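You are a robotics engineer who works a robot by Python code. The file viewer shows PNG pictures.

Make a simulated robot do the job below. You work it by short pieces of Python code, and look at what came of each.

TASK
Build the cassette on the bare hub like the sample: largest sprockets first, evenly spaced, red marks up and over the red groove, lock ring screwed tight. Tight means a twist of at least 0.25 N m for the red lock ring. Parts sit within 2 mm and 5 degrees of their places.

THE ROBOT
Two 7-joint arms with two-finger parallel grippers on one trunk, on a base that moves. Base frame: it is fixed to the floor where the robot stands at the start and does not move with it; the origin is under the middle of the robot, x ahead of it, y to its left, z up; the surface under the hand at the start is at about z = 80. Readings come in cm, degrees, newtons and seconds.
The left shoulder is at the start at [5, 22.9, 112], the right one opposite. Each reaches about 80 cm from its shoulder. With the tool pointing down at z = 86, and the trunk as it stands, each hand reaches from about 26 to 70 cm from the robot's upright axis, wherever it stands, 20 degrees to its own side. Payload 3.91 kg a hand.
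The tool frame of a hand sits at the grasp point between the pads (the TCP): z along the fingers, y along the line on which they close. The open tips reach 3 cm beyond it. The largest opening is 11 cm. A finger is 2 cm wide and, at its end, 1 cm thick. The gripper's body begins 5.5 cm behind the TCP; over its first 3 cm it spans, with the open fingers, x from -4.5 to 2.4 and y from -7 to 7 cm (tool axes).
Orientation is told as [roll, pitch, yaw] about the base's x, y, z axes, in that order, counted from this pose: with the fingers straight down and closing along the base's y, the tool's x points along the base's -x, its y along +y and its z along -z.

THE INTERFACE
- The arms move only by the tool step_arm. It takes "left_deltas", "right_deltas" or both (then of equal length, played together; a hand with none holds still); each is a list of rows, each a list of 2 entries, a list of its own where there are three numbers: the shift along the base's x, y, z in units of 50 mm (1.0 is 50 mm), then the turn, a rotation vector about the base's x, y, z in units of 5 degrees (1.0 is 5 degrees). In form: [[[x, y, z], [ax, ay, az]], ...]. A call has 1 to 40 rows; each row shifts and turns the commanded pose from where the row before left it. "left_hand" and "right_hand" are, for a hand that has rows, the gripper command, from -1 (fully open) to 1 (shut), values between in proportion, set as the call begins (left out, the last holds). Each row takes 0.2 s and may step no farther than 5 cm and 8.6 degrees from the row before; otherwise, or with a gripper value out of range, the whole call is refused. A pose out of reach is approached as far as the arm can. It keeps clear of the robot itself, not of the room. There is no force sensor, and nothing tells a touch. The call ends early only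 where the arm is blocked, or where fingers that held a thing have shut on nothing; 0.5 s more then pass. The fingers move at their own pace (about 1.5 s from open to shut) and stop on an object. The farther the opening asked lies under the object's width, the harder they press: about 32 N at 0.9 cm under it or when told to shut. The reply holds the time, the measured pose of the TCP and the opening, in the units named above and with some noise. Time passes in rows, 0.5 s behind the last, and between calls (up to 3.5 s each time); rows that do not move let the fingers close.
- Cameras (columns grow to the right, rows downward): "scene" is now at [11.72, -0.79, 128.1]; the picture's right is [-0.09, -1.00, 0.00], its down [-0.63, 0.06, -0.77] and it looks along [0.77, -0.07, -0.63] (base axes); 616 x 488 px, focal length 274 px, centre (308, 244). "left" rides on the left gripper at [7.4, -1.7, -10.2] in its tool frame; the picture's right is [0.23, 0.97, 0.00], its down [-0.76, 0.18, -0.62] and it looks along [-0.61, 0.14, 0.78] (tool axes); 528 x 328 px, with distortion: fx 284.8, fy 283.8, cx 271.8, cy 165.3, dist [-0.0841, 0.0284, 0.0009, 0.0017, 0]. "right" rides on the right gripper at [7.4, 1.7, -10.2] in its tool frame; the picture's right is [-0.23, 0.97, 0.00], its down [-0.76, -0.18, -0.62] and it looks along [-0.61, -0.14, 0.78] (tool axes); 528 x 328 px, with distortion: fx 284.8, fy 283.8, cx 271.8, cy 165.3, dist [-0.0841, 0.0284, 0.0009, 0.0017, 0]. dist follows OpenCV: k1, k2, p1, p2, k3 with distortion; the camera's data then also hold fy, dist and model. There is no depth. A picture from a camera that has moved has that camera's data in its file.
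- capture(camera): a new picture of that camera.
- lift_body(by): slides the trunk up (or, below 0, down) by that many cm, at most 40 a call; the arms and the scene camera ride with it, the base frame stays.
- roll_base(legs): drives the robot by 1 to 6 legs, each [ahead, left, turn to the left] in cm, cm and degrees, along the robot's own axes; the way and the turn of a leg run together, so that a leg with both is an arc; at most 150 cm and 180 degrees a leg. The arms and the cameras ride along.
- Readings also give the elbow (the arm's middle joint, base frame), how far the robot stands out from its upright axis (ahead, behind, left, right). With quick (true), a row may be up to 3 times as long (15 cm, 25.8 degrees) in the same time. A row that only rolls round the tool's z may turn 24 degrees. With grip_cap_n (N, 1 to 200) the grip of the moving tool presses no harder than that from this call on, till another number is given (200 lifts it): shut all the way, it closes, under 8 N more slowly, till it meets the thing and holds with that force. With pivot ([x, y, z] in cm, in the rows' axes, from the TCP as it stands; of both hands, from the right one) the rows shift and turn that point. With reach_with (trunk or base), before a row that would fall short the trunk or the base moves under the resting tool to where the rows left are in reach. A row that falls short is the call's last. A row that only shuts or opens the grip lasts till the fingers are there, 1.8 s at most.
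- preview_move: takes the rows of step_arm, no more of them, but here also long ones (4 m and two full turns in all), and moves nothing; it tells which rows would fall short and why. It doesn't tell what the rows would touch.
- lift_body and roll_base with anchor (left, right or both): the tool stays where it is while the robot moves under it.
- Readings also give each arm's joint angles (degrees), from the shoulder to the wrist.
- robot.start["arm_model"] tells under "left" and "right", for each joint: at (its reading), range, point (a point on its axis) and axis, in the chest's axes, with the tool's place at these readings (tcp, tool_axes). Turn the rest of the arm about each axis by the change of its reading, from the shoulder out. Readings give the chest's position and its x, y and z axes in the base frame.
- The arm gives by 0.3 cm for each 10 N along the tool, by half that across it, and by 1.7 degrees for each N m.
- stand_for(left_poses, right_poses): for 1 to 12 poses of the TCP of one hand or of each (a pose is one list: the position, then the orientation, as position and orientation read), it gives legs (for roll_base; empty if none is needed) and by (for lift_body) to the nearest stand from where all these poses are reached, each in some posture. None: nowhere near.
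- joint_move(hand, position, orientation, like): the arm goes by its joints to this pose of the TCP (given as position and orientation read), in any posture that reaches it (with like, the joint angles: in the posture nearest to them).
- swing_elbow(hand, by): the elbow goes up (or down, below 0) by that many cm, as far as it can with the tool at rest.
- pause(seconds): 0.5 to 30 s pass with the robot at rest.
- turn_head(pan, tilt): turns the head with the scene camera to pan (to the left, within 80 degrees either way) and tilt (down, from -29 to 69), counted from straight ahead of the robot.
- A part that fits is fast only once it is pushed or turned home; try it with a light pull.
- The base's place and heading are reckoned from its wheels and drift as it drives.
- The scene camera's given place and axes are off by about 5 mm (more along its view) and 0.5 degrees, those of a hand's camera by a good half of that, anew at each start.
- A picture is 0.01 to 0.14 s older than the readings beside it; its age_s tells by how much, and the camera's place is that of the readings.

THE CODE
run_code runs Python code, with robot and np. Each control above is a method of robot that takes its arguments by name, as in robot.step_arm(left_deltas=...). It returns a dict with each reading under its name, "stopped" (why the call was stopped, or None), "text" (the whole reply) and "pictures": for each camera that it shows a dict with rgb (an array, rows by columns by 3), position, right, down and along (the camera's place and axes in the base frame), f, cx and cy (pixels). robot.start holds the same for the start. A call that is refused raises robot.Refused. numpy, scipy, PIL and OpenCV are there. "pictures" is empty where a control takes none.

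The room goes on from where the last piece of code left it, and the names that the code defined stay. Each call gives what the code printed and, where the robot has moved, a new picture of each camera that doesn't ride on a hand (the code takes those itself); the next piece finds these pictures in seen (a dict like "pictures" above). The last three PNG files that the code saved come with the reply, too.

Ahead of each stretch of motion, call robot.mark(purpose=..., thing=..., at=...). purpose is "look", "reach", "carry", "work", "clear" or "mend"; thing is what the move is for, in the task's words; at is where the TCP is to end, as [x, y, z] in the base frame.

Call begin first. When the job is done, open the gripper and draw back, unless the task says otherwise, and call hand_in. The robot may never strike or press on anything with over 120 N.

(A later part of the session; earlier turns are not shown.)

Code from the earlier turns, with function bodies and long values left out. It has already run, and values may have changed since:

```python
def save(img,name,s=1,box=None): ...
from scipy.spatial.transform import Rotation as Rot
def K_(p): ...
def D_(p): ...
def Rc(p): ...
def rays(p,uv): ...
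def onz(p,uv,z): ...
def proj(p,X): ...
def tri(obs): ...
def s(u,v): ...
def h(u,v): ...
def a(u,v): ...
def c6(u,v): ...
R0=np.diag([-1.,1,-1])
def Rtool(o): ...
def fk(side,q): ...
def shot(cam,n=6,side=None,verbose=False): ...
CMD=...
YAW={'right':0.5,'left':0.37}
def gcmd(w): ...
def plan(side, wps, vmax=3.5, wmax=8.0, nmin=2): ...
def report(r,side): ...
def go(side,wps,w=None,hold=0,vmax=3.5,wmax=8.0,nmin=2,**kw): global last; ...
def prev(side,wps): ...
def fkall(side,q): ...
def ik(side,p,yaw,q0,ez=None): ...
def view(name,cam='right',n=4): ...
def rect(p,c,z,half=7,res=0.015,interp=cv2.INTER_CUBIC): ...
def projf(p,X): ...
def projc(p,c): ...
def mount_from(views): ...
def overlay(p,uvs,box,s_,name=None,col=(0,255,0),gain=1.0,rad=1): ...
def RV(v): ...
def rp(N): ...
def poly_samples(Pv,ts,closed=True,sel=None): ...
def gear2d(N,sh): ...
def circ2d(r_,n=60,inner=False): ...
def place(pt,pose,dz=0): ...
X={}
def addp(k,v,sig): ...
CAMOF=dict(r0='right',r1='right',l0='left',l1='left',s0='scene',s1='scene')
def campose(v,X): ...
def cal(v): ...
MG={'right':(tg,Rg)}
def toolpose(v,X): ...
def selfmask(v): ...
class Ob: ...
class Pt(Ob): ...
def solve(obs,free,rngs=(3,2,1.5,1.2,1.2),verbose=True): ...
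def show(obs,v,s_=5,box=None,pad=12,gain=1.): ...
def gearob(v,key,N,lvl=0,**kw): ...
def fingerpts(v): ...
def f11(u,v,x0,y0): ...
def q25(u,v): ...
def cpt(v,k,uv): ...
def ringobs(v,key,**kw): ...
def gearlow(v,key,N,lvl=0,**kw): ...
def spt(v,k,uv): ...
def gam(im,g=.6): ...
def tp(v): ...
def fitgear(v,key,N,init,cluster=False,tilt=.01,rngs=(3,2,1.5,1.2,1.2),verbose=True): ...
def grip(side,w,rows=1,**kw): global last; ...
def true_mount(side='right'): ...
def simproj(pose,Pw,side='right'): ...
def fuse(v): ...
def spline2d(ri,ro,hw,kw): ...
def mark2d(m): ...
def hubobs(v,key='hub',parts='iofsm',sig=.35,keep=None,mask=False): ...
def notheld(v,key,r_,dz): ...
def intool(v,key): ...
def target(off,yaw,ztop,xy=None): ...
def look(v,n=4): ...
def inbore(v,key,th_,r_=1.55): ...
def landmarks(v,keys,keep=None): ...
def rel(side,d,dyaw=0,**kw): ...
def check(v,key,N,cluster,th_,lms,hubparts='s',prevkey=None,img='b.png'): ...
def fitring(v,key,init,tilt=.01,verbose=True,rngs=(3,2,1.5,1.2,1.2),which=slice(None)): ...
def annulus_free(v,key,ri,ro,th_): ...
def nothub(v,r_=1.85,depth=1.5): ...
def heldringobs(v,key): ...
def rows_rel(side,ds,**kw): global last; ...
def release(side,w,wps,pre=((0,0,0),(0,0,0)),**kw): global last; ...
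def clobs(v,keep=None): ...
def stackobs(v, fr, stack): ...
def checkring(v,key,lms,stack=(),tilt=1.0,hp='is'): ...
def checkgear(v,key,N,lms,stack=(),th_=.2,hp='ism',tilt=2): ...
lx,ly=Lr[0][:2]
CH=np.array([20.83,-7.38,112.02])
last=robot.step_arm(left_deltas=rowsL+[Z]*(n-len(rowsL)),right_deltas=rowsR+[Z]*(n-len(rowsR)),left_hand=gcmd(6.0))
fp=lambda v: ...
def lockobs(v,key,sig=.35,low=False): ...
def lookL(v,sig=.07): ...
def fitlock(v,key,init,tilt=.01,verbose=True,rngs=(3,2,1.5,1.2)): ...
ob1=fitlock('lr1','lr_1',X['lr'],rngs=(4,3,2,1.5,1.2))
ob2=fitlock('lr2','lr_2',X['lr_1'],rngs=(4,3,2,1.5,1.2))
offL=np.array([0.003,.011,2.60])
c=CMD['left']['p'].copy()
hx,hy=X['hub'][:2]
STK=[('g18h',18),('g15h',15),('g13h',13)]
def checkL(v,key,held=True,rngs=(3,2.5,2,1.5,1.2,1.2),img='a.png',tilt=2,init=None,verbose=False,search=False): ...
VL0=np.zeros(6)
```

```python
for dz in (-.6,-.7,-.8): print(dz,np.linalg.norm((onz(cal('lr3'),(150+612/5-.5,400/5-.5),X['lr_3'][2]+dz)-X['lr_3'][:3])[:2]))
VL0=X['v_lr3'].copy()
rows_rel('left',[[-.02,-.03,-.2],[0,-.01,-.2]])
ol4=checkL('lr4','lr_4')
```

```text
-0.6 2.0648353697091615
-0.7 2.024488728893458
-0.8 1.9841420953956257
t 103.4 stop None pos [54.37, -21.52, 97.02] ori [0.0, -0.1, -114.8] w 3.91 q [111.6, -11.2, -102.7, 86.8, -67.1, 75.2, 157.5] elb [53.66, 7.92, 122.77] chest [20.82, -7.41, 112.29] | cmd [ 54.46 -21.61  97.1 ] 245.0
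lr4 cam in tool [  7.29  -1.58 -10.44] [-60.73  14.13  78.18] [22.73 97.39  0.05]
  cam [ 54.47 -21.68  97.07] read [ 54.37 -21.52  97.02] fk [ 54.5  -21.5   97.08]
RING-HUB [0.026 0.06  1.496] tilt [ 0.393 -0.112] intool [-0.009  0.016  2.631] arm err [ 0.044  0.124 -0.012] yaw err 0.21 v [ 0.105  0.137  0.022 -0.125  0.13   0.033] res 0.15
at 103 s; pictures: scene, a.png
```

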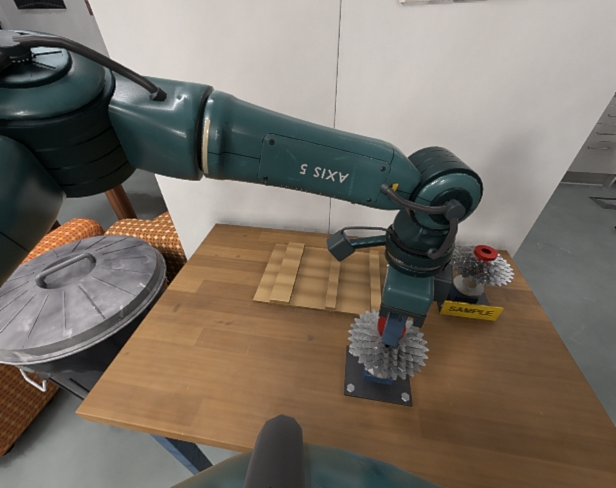

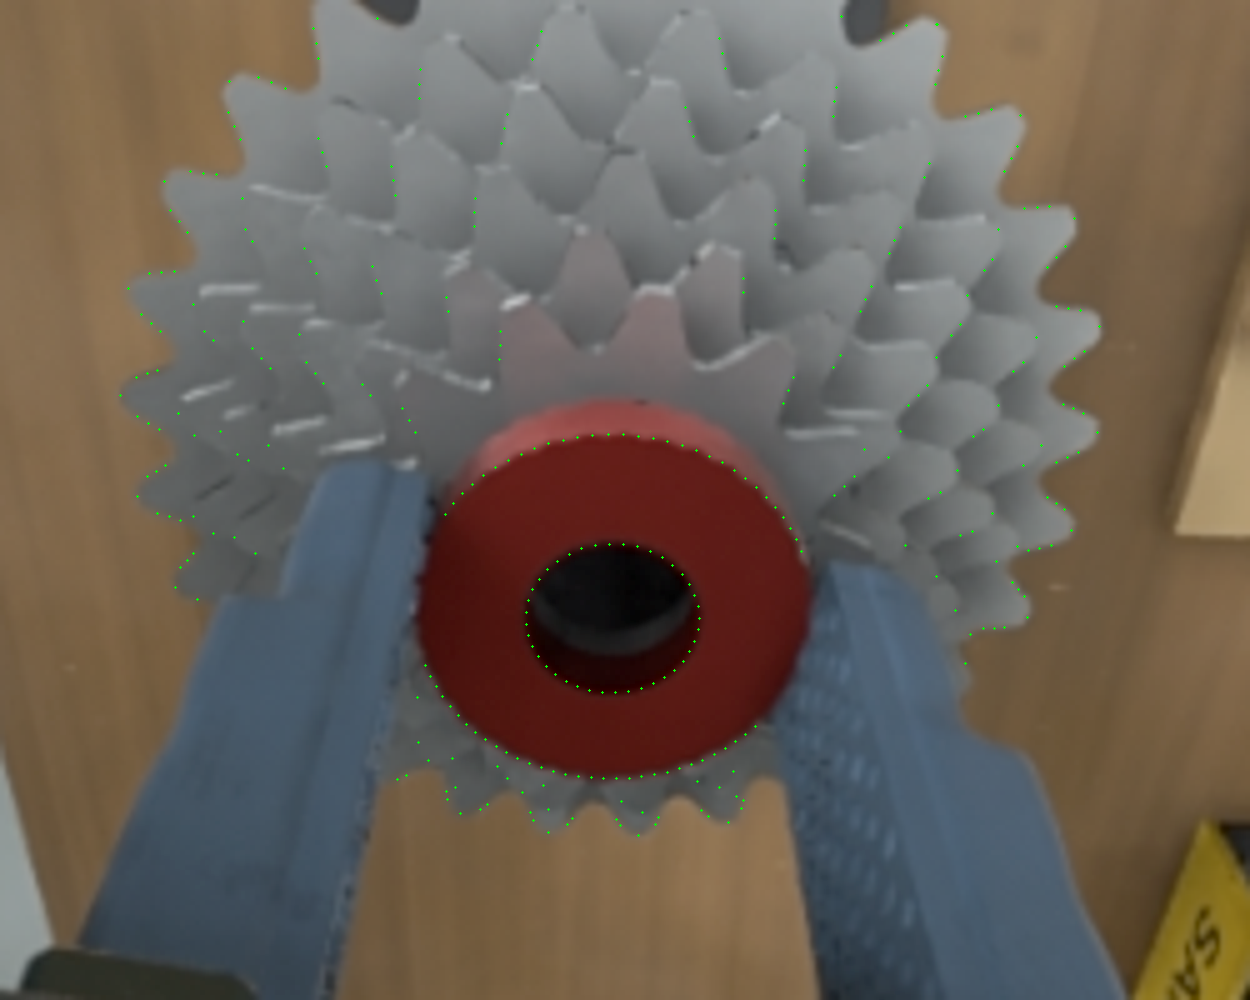

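```python
X['lrd'][2]=.8
rows_rel('left',[[-.025,-.07,-.05],[0,0,-.14],[0,0,-.14],[0,0,-.12]])
ol5=checkL('lr5','lr_5')
```

```text
t 104.4 stop None pos [54.46, -21.56, 96.78] ori [-0.2, 0.0, -114.7] w 3.91 q [111.3, -11.7, -102.9, 86.4, -67.2, 75.2, 157.5] elb [53.72, 7.46, 122.62] chest [20.78, -7.37, 112.3] | cmd [ 54.44 -21.68  96.65] 245.0
lr5 cam in tool [  7.29  -1.71 -10.41] [-60.55  14.35  78.28] [22.71 97.39 -0.29]
  cam [ 54.48 -21.66  96.79] read [ 54.46 -21.56  96.78] fk [ 54.38 -21.63  96.81]
RING-HUB [0.022 0.037 1.285] tilt [ 0.553 -0.507] intool [0.055 0.016 2.622] arm err [0.04  0.104 0.218] yaw err 0.21 v [ 0.041  0.057  0.062 -0.133  0.132 -0.063] res 0.15
at 104 s; pictures: scene, a.png
```

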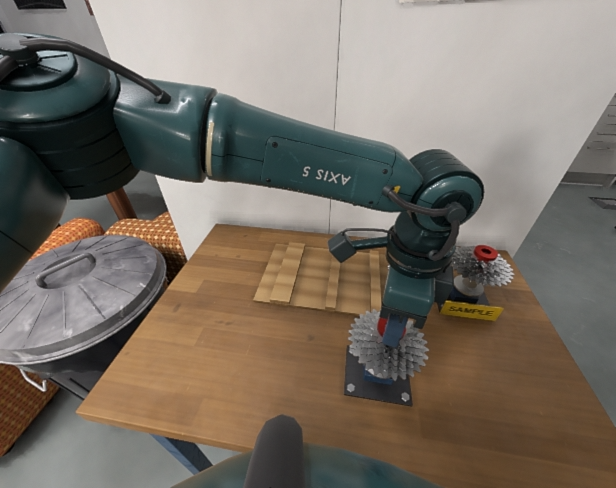

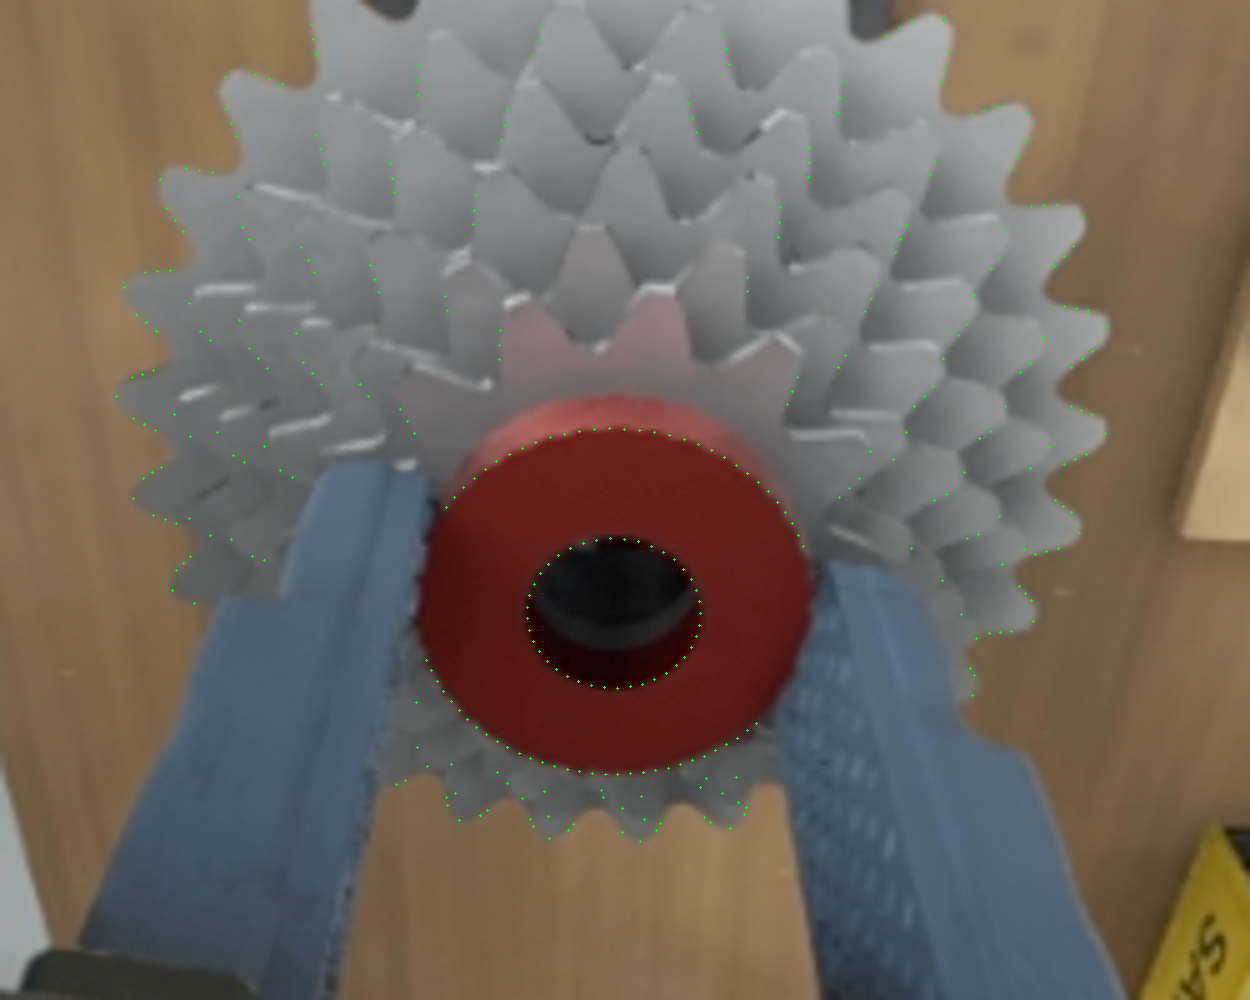

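```python
VL0=X['v_lr5'].copy()
robot.mark(purpose="work",thing="screw in the red lock ring",at=[float(hx),float(hy),96.4])
rows_rel('left',[[0,0,0,-a_] for a_ in (8,15,18,18,18,18,15,10)])
VL0=np.array([.04,.05,.04,0,0,0])
ol6=checkL('lr6','lr_6',search=True)
```

```text
t 106.4 stop None pos [54.43, -21.53, 96.84] ori [-0.4, -0.7, 125.4] w 3.91 q [102.4, -10.7, -95.0, 85.9, -77.0, 84.7, 40.3] elb [55.1, 7.83, 118.94] chest [20.69, -7.28, 112.32] | cmd [ 54.44 -21.68  96.65] 125.0
lr6 cam in tool [  7.35  -1.7  -10.36] [-60.94  14.11  78.01] [22.76 97.38  0.16]
  cam [ 54.36 -21.49  96.83] read [ 54.43 -21.53  96.84] fk [ 54.33 -21.43  96.77]
search (np.int64(184), np.float64(0.14999999999999986), np.float64(-0.15000000000000008))
RING-HUB [ 0.034 -0.031  1.237] tilt [-0.94  -0.137] intool [0.063 0.007 2.601] arm err [0.057 0.101 0.15 ] yaw err 0.36 v [ 0.114 -0.05  -0.031 -0.131  0.082 -0.027] res 0.15
at 106 s; pictures: scene, a.png
```

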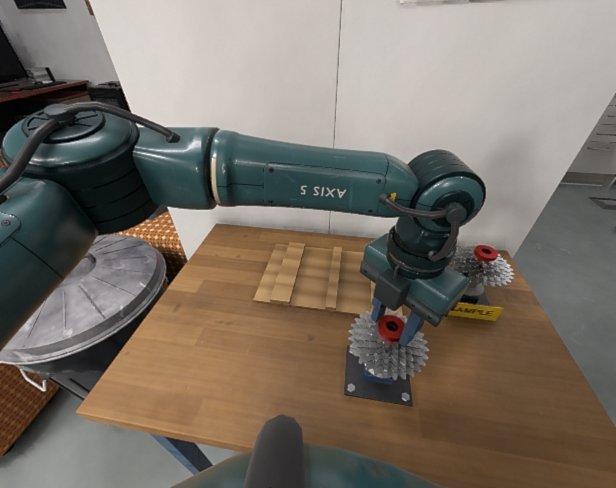

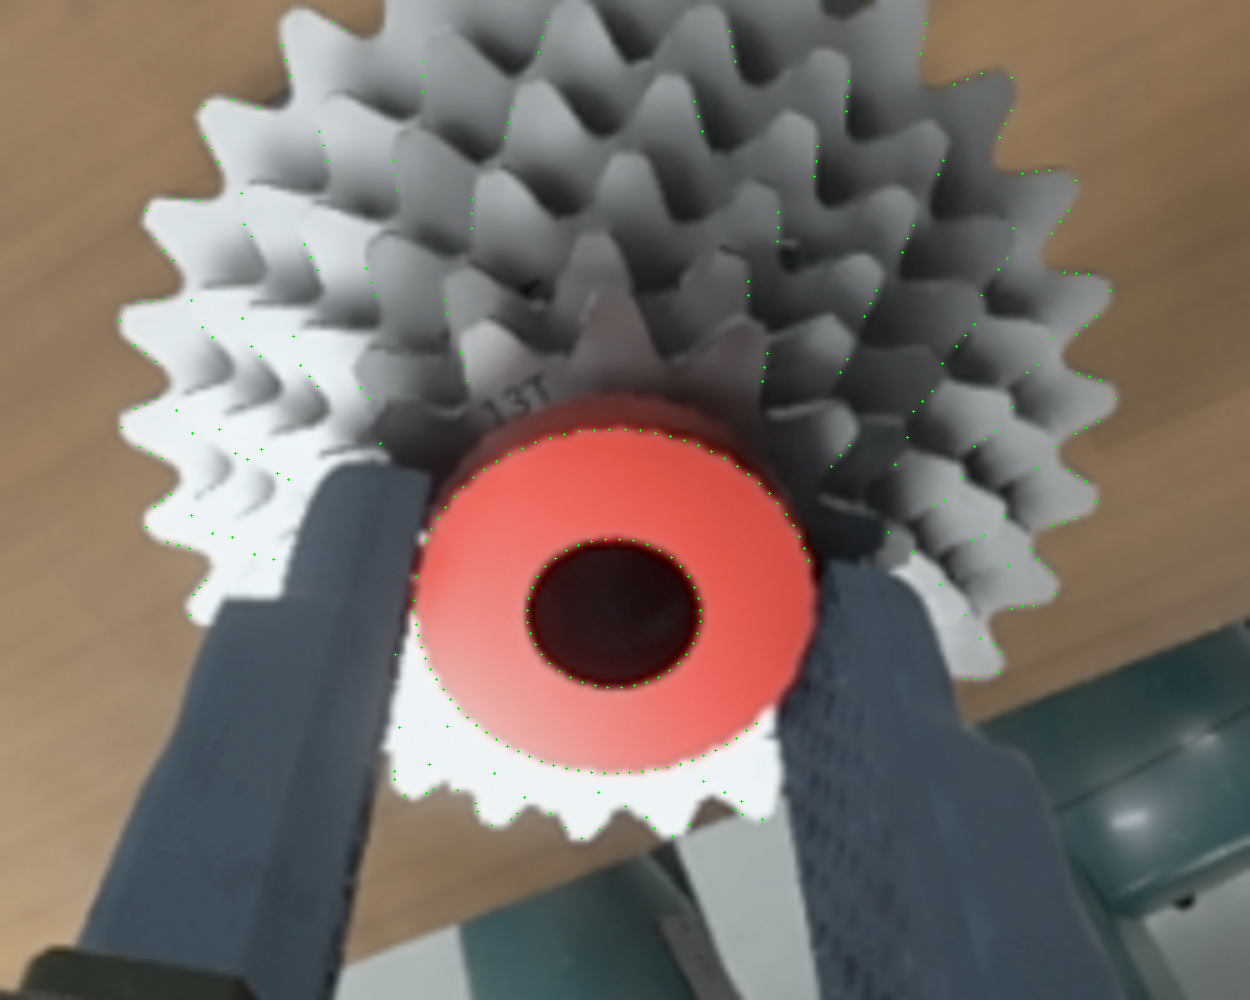

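```python
rows_rel('left',[[0,0,-.05,-8]]+[[0,0,0,-a_] for a_ in (15,18,18,18,18,18,18,18,18,15)]+[[0,0,-.02,-8]])
VL0=np.array([.04,-.03,.0,-.1,.1,0])
ol7=checkL('lr7','lr_7',search=True)
```

```text
t 109.3 stop None pos [54.37, -21.53, 96.74] ori [0.3, 0.0, -64.5] w 3.89 q [95.1, -10.1, -88.5, 86.6, -85.2, 91.1, -148.3] elb [55.78, 8.59, 114.94] chest [20.8, -7.31, 112.32] | cmd [ 54.44 -21.68  96.58] -65.0
lr7 cam in tool [  7.25  -1.56 -10.36] [-60.64  14.    78.27] [22.54 97.43  0.04]
  cam [ 54.58 -21.58  96.7 ] read [ 54.37 -21.53  96.74] fk [ 54.44 -21.52  96.7 ]
search (np.int64(206), np.float64(-1.1102230246251565e-16), np.float64(-1.1102230246251565e-16))
RING-HUB [-0.019  0.032  1.169] tilt [ 0.449 -0.253] intool [0.02  0.015 2.604] arm err [0.011 0.113 0.153] yaw err 0.29 v [-0.007  0.006  0.011 -0.048  0.016 -0.141] res 0.15
at 109 s; pictures: scene, a.png
```

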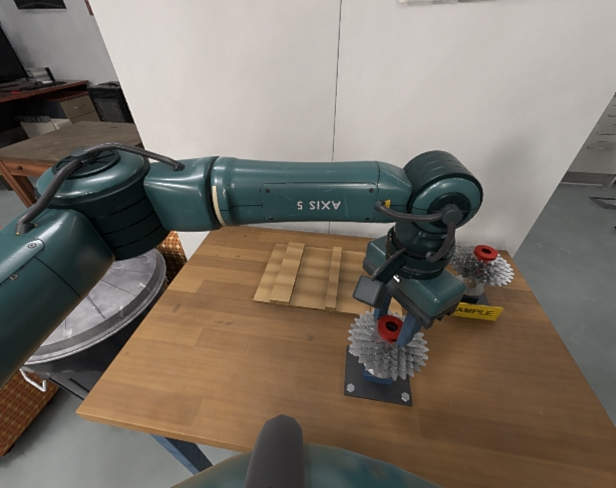

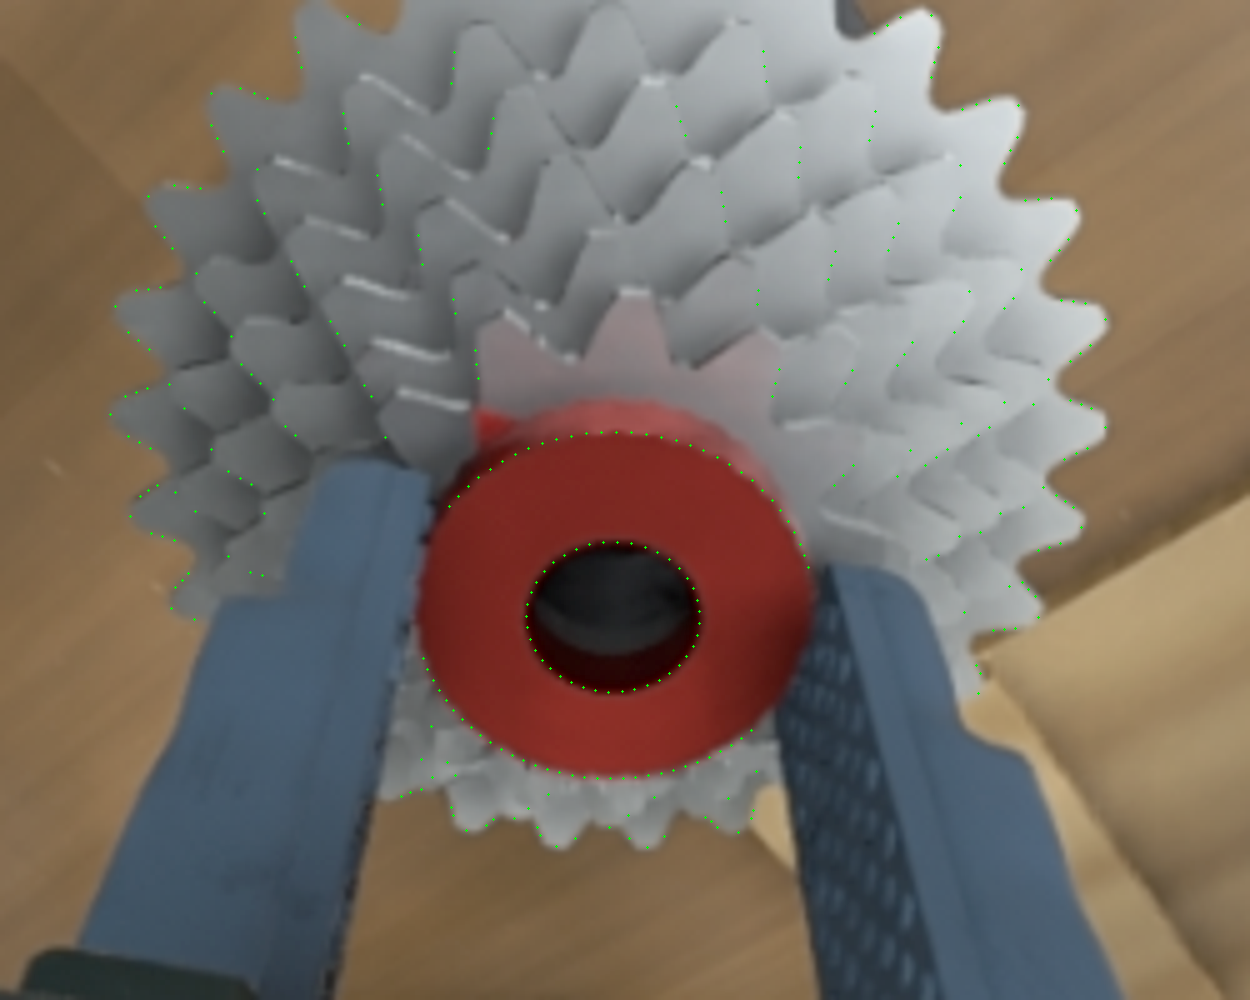

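```python
def prof(total,vm):
    n=2
    while True:
        k=np.arange(n);w=np.minimum(1,np.minimum((k+1)/2.5,(n-k)/2.5))
        if w.sum()*vm>=abs(total): break
        n+=1
    return w/w.sum()*total
def rewind(total,dz=.12):
    rows_rel('left',[[0,0,dz,0],[0,0,0,0]]+[[0,0,0,a_] for a_ in prof(total,23)],left_hand=gcmd(5.2))
robot.mark(purpose="work",thing="screw in the red lock ring",at=[float(hx),float(hy),96.5])
rewind(310)
VL0=np.array([.07,.06,.03,-.12,.12,0])
ol8=checkL('lr8','lr_8',init=X['hub'][:3]+[0,0,1.15],search=True)
```

```text
t 113.2 stop None pos [54.48, -21.87, 96.66] ori [-0.2, -0.1, -114.5] w 5.16 q [111.5, -11.8, -103.0, 86.1, -66.8, 75.0, 157.5] elb [53.89, 7.29, 122.66] chest [20.78, -7.35, 112.33] | cmd [ 54.44 -21.68  96.7 ] 245.0
lr8 cam in tool [  7.45  -1.87 -10.35] [-60.72  14.26  78.17] [22.89 97.34  0.02]
  cam [ 54.4  -21.78  96.62] read [ 54.48 -21.87  96.66] fk [ 54.44 -21.71  96.93]
search (np.int64(213), np.float64(-1.1102230246251565e-16), np.float64(-1.1102230246251565e-16))
RING-HUB [0.014 0.013 1.144] tilt [0.093 0.119] intool [ 0.161 -0.084  2.636] arm err [ 0.083 -0.053  0.042] yaw err 0.35 v [ 0.118  0.112  0.083 -0.139  0.087 -0.177] res 0.15
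at 113 s; pictures: scene, a.png
```

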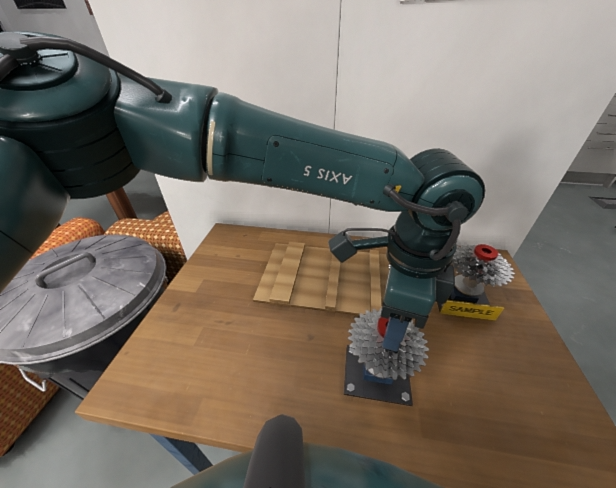

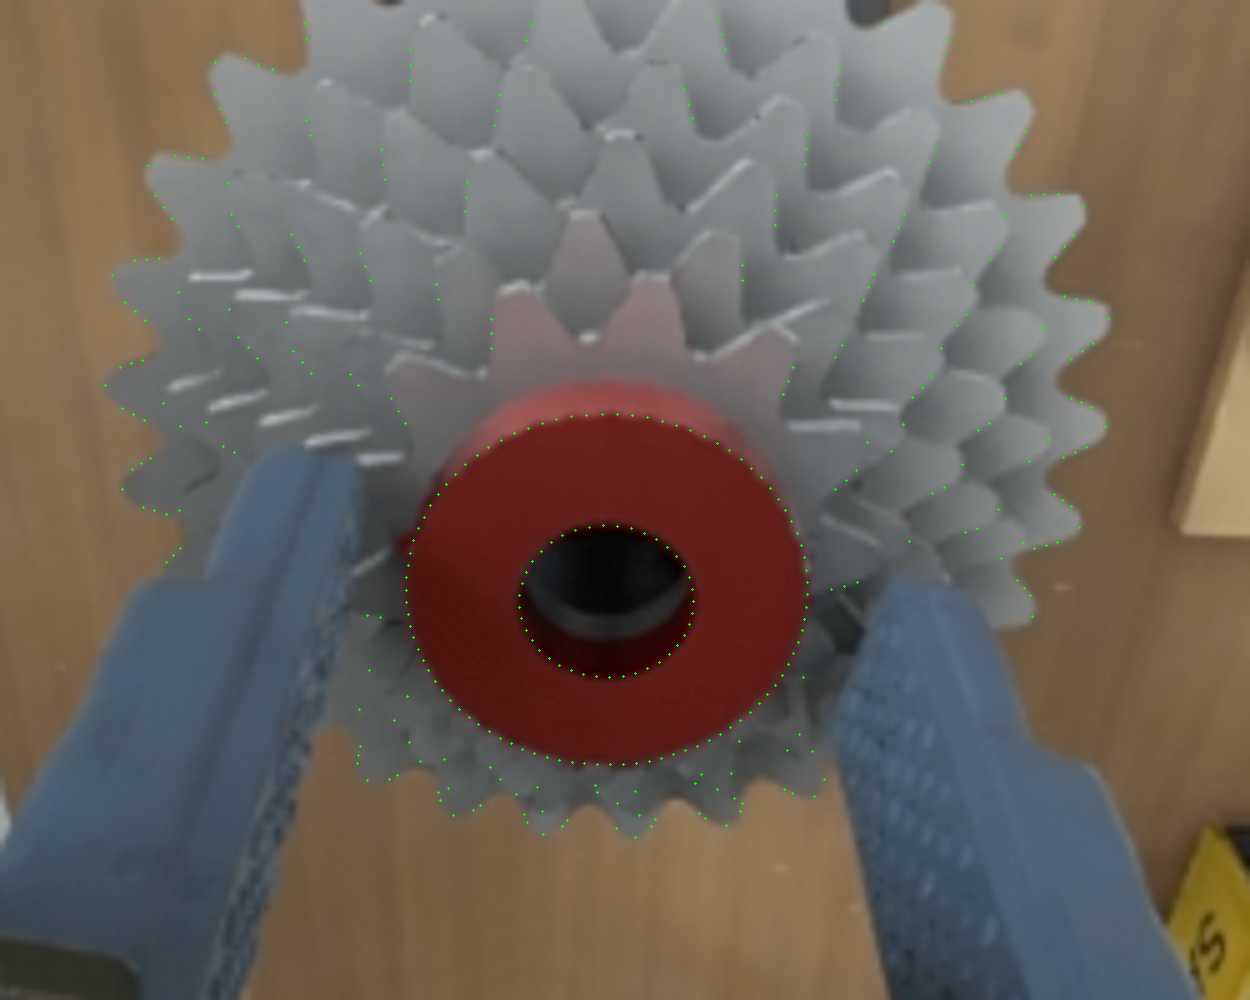

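```python
def recentre(v,key,zt=2.6):
    t,Rt=toolpose(v,X);d=X[key][:3]-(t+Rt@np.array([.03,.012,zt]));print('d',d);return d
d=recentre('lr8','lr_8')
rows_rel('left',[list(d)+[0],[0,0,0,0],[0,0,0,0]],left_hand=gcmd(2.9),grip_cap_n=25)
if last['left_grip_width']<4.1:
    rows_rel('left',[[0,0,-.08,-8]]+[[0,0,0,a_] for a_ in prof(-294,19)]+[[0,0,-.05,-8]])
VL0=np.array([0,0,.01,-.05,.03,-.1])
ol9=checkL('lr9','lr_9',search=True)
```

```text
d [-0.03  0.16 -0.04]
t 114.0 stop None pos [54.36, -21.66, 96.53] ori [-0.3, -0.1, -114.8] w 3.88 q [111.3, -11.7, -103.1, 86.4, -66.9, 75.0, 157.1] elb [53.71, 7.26, 122.65] chest [20.76, -7.35, 112.33] | cmd [ 54.41 -21.52  96.66] 245.0
t 118.5 stop None pos [54.55, -21.59, 96.62] ori [0.0, -0.1, -65.0] w 3.85 q [95.0, -10.0, -88.4, 86.6, -85.2, 91.0, -148.8] elb [55.41, 8.5, 115.1] chest [20.78, -7.35, 112.34] | cmd [ 54.41 -21.52  96.53] -65.0
lr9 cam in tool [  7.26  -1.75 -10.24] [-60.75  14.12  78.17] [22.66 97.4   0.01]
  cam [ 54.6  -21.72  96.47] read [ 54.55 -21.59  96.62] fk [ 54.44 -21.58  96.73]
search (np.int64(140), np.float64(-0.15000000000000008), np.float64(0.14999999999999986))
RING-HUB [-0.028  0.045  1.105] tilt [0.857 0.231] intool [0.088 0.006 2.478] arm err [ 0.079 -0.083  0.011] yaw err -0.09 v [-0.087  0.054 -0.003 -0.01  -0.002 -0.054] res 0.15
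at 118 s; pictures: scene, a.png
```

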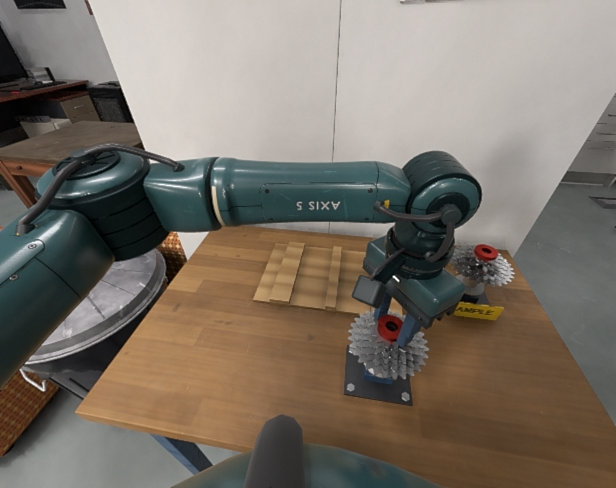

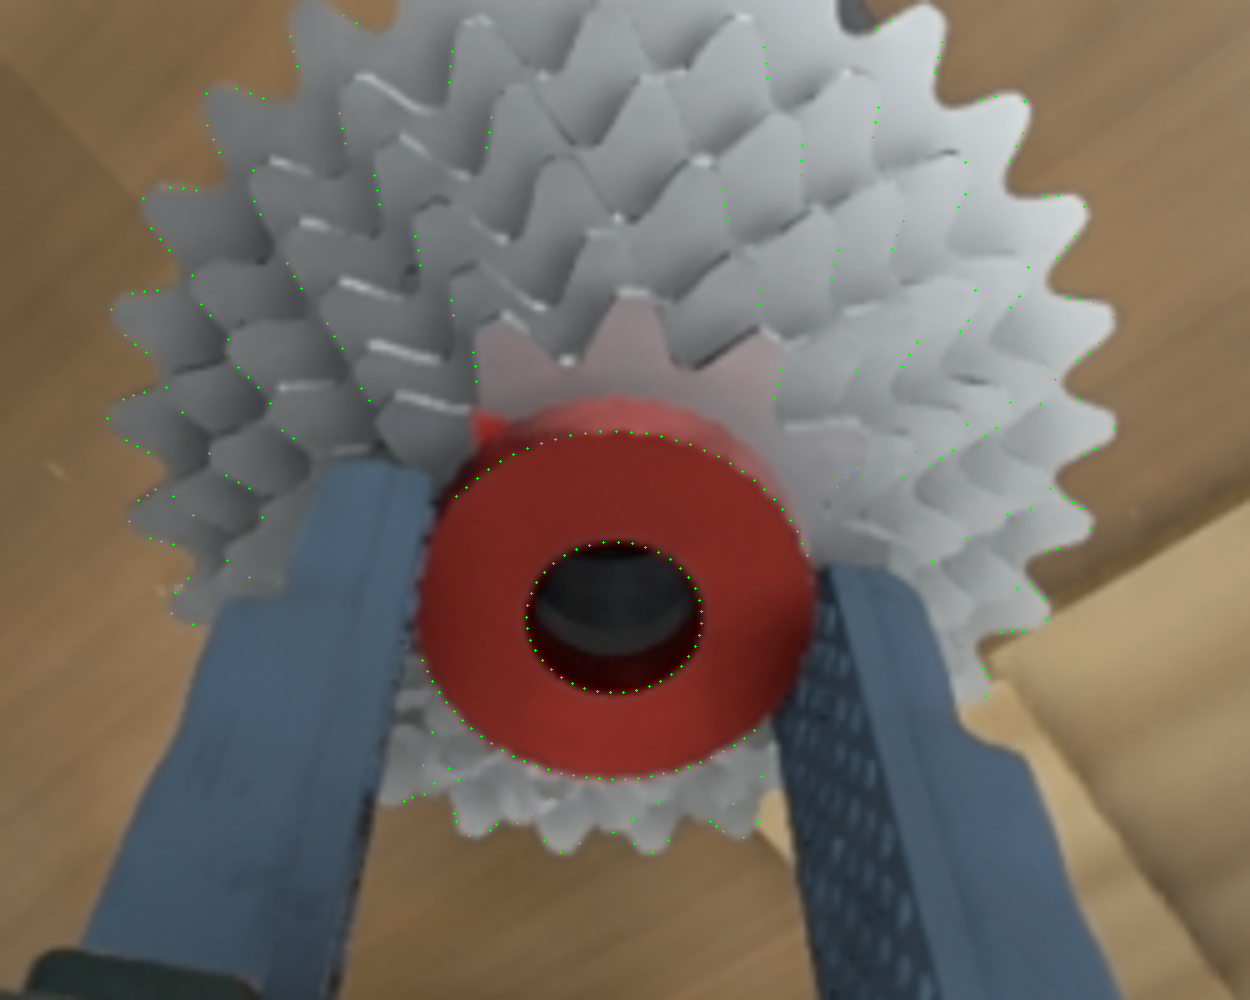

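```python
def onaxis(v,key):
    t,_=campose(v,X);d=X[key][:3]-t;s_=((X['hub'][:2]-t[:2])@d[:2])/(d[:2]@d[:2]);return round(float(t[2]+s_*d[2]-X['hub'][2]),3)
rewind(310,dz=.05)
VL0=np.array([.1,.09,.05,-.12,.12,-.1])
o_=checkL('lr10','lr_10',init=X['hub'][:3]+[0,0,1.05],search=True,img='b.png')
d=np.clip(recentre('lr10','lr_10',2.65),-.2,.2)*[.7,.7,1]
rows_rel('left',[list(d)+[0],[0,0,0,0],[0,0,0,0]],left_hand=gcmd(2.9),grip_cap_n=25)
if last['left_grip_width']<4.1:
    rows_rel('left',[[0,0,-.05,-8]]+[[0,0,0,a_] for a_ in prof(-294,19)]+[[0,0,-.04,-8]])
VL0=np.array([-.03,0.02,.01,-.05,.03,-.1])
o_=checkL('lr11','lr_11',search=True)
print([(i,onaxis('lr%d'%i,'lr_%d'%i)) for i in range(5,12)])
```

```text
t 122.9 stop None pos [54.51, -21.55, 96.67] ori [-0.4, 0.0, -115.0] w 5.26 q [111.3, -11.6, -103.1, 86.5, -67.0, 75.0, 157.1] elb [53.71, 7.48, 122.49] chest [20.77, -7.35, 112.3] | cmd [ 54.41 -21.52  96.58] 245.0
lr10 cam in tool [  7.43  -1.72 -10.15] [-60.64  14.37  78.2 ] [22.76 97.37 -0.26]
  cam [ 54.57 -21.53  96.42] read [ 54.51 -21.55  96.67] fk [ 54.37 -21.53  96.71]
search (np.int64(126), np.float64(-0.15000000000000008), np.float64(-0.15000000000000008))
RING-HUB [0.014 0.021 1.067] tilt [ 0.482 -0.094] intool [-0.001 -0.014  2.572] arm err [ 0.123 -0.035  0.016] yaw err -0.11 v [ 0.02   0.009  0.03  -0.152  0.11  -0.102] res 0.15
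d [-0.04 -0.02  0.08]
t 124.2 stop None pos [54.38, -21.5, 96.69] ori [0.1, 0.1, -114.8] w 3.83 q [111.5, -11.5, -103.2, 86.8, -67.2, 74.8, 157.5] elb [53.75, 7.81, 122.66] chest [20.77, -7.35, 112.3] | cmd [ 54.38 -21.53  96.66] 245.0
t 128.6 stop None pos [54.39, -21.58, 96.49] ori [0.0, -0.2, -65.0] w 3.83 q [94.9, -9.7, -88.3, 87.1, -85.4, 90.9, -148.6] elb [55.67, 8.28, 115.07] chest [20.81, -7.36, 112.31] | cmd [ 54.38 -21.53  96.57] -65.0
lr11 cam in tool [  7.4   -1.59 -10.4 ] [-60.91  14.07  78.06] [22.58 97.42  0.07]
  cam [ 54.53 -21.53  96.51] read [ 54.39 -21.58  96.49] fk [ 54.43 -21.49  96.7 ]
search (np.int64(206), np.float64(-1.1102230246251565e-16), np.float64(-1.1102230246251565e-16))
RING-HUB [-0.03   0.048  1.022] tilt [0.837 0.21 ] intool [0.006 0.011 2.523] arm err [ 0.061  0.011 -0.065] yaw err -0.22 v [-0.006  0.051  0.004 -0.018 -0.008 -0.159] res 0.15
[(5, 1.215), (6, 1.158), (7, 1.106), (8, 1.117), (9, 1.016), (10, 1.027), (11, 0.928)]
at 129 s; pictures: scene, b.png, a.png
```

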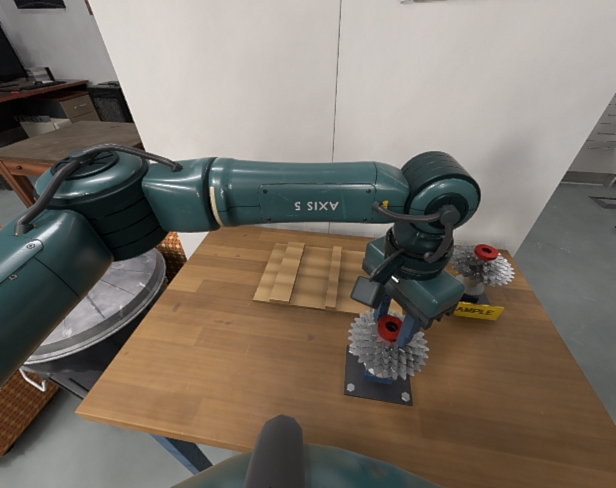

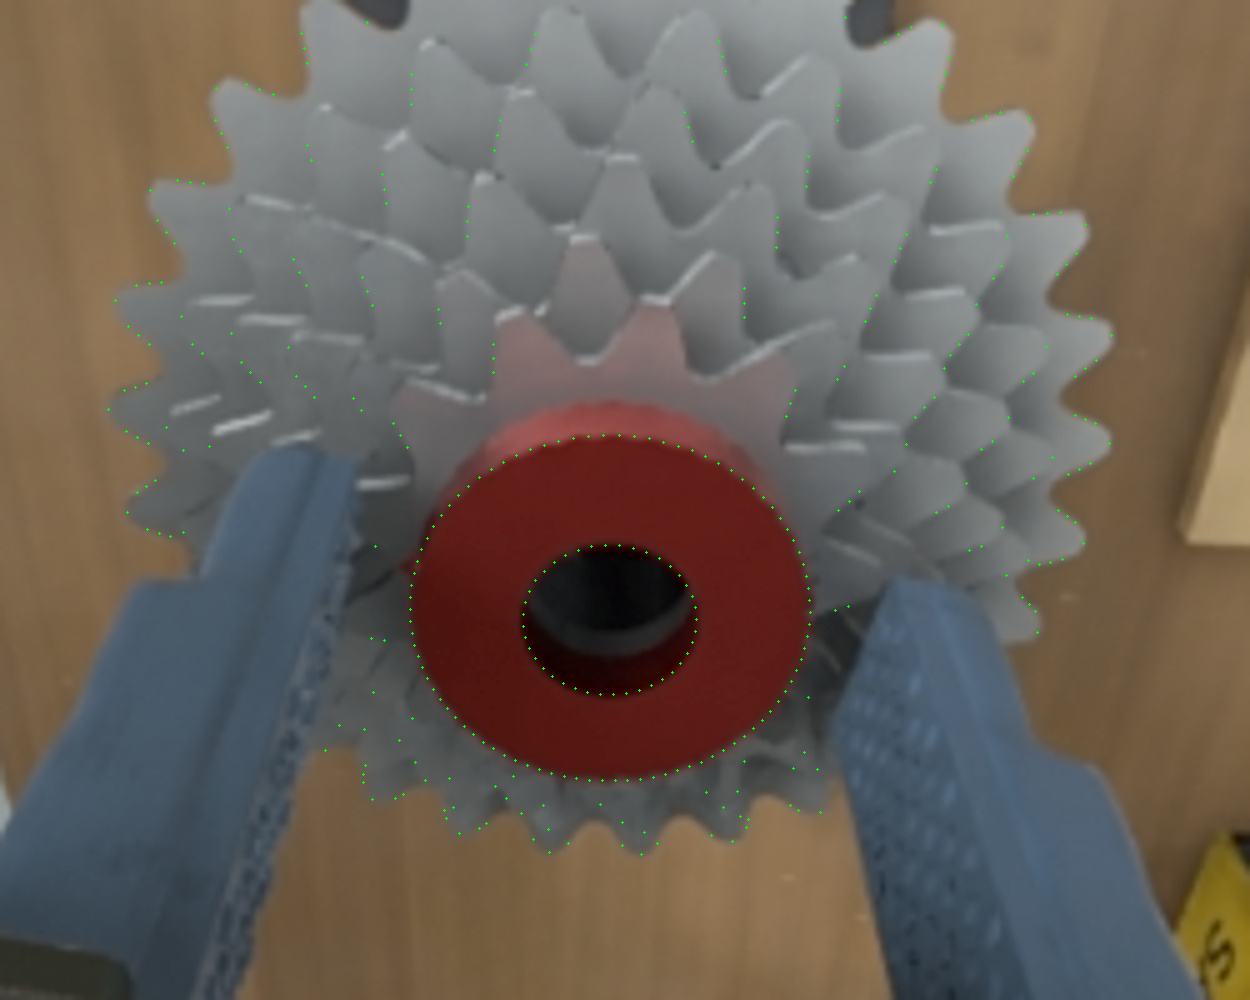

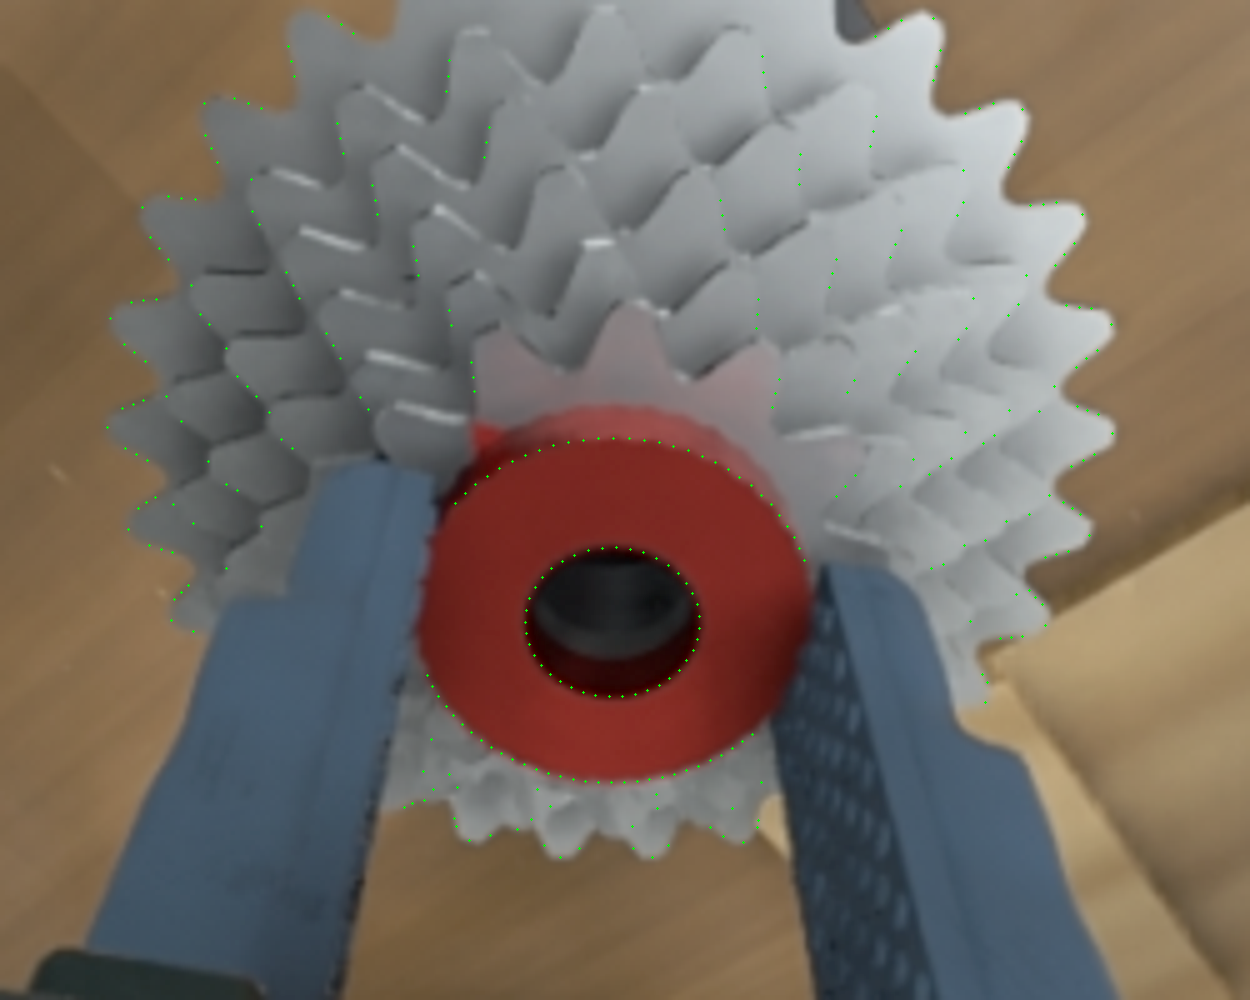

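```python
def lag(): return round((last['left_orientation'][2]-YAW['left']+180)%360-180,2)
rewind(310,dz=.03)
VL0=np.array([.05,.05,.04,-.12,.12,-.1])
o_=checkL('lr12','lr_12',init=X['hub'][:3]+[0,0,.97],search=True,img='b.png')
d=np.clip(recentre('lr12','lr_12',2.65),-.2,.2)*[.7,.7,1]
rows_rel('left',[list(d)+[0],[0,0,0,0],[0,0,0,0]],left_hand=gcmd(2.9),grip_cap_n=25)
if last['left_grip_width']<4.1:
    rows_rel('left',[[0,0,-.06,-8]]+[[0,0,0,a_] for a_ in prof(-162,18)]);print('lag',lag())
    for k in range(2):
        if lag()>.8 or last['stopped']: break
        rows_rel('left',[[0,0,0,a_] for a_ in prof(-70,14)]);print('lag',lag())
VL0=np.array([-.0,0.02,.01,-.05,.03,-.1])
o_=checkL('lr13','lr_13',search=True)
print([(i,onaxis('lr%d'%i,'lr_%d'%i)) for i in range(9,14)])
```

```text
t 132.8 stop None pos [54.32, -21.77, 96.7] ori [0.2, 0.0, -114.8] w 5.19 q [110.5, -11.5, -102.2, 86.7, -68.6, 75.7, 158.1] elb [53.65, 7.69, 122.38] chest [20.77, -7.35, 112.36] | cmd [ 54.38 -21.53  96.6 ] 245.0
lr12 cam in tool [  7.43  -1.78 -10.34] [-60.54  14.18  78.31] [22.73 97.39 -0.06]
  cam [ 54.32 -21.7   96.63] read [ 54.32 -21.77  96.7 ] fk [ 54.37 -21.64  96.81]
search (np.int64(221), np.float64(0.14999999999999986), np.float64(0.14999999999999986))
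RING-HUB [0.016 0.02  0.972] tilt [0.381 0.012] intool [ 0.085 -0.017  2.717] arm err [ 0.092 -0.096  0.048] yaw err 0.03 v [ 0.191  0.122 -0.032 -0.115  0.099 -0.155] res 0.15
d [-0.    0.06 -0.07]
t 134.2 stop None pos [54.3, -21.54, 96.47] ori [0.2, -0.1, -114.8] w 3.91 q [110.4, -11.3, -102.3, 87.0, -68.7, 75.6, 158.1] elb [54.06, 7.85, 122.54] chest [20.77, -7.35, 112.36] | cmd [ 54.38 -21.49  96.53] 245.0
t 137.0 stop None pos [54.35, -21.45, 96.39] ori [0.2, -0.2, 75.2] w 3.91 q [99.1, -9.8, -92.3, 86.8, -80.6, 86.9, -9.0] elb [55.64, 8.28, 116.96] chest [20.8, -7.36, 112.36] | cmd [ 54.38 -21.49  96.47] 75.0
lag 0.2
t 138.8 stop None pos [54.38, -21.49, 96.37] ori [0.2, 0.0, 5.3] w 3.91 q [96.6, -9.9, -90.0, 86.6, -83.5, 89.4, -78.6] elb [55.55, 8.21, 115.56] chest [20.79, -7.33, 112.36] | cmd [ 54.38 -21.49  96.47] 5.0
lag 0.3
t 140.6 stop None pos [54.45, -21.43, 96.5] ori [0.2, 0.0, -64.9] w 3.91 q [94.8, -9.8, -88.4, 87.0, -85.5, 91.0, -148.4] elb [55.63, 8.56, 114.88] chest [20.81, -7.36, 112.36] | cmd [ 54.38 -21.49  96.47] -65.0
lag 0.1
lr13 cam in tool [  7.26  -1.68 -10.29] [-60.87  13.9   78.12] [22.58 97.42  0.26]
  cam [ 54.55 -21.55  96.4 ] read [ 54.45 -21.43  96.5 ] fk [ 54.44 -21.49  96.65]
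search (np.int64(156), np.float64(-1.1102230246251565e-16), np.float64(-1.1102230246251565e-16))
RING-HUB [-0.029  0.041  0.931] tilt [0.94  0.241] intool [0.024 0.01  2.572] arm err [ 0.068 -0.065 -0.01 ] yaw err -0.01 v [-0.056 -0.055  0.006 -0.034 -0.043 -0.043] res 0.15
[(9, 1.016), (10, 1.027), (11, 0.928), (12, 0.933), (13, 0.846)]
at 141 s; pictures: scene, b.png, a.png
```

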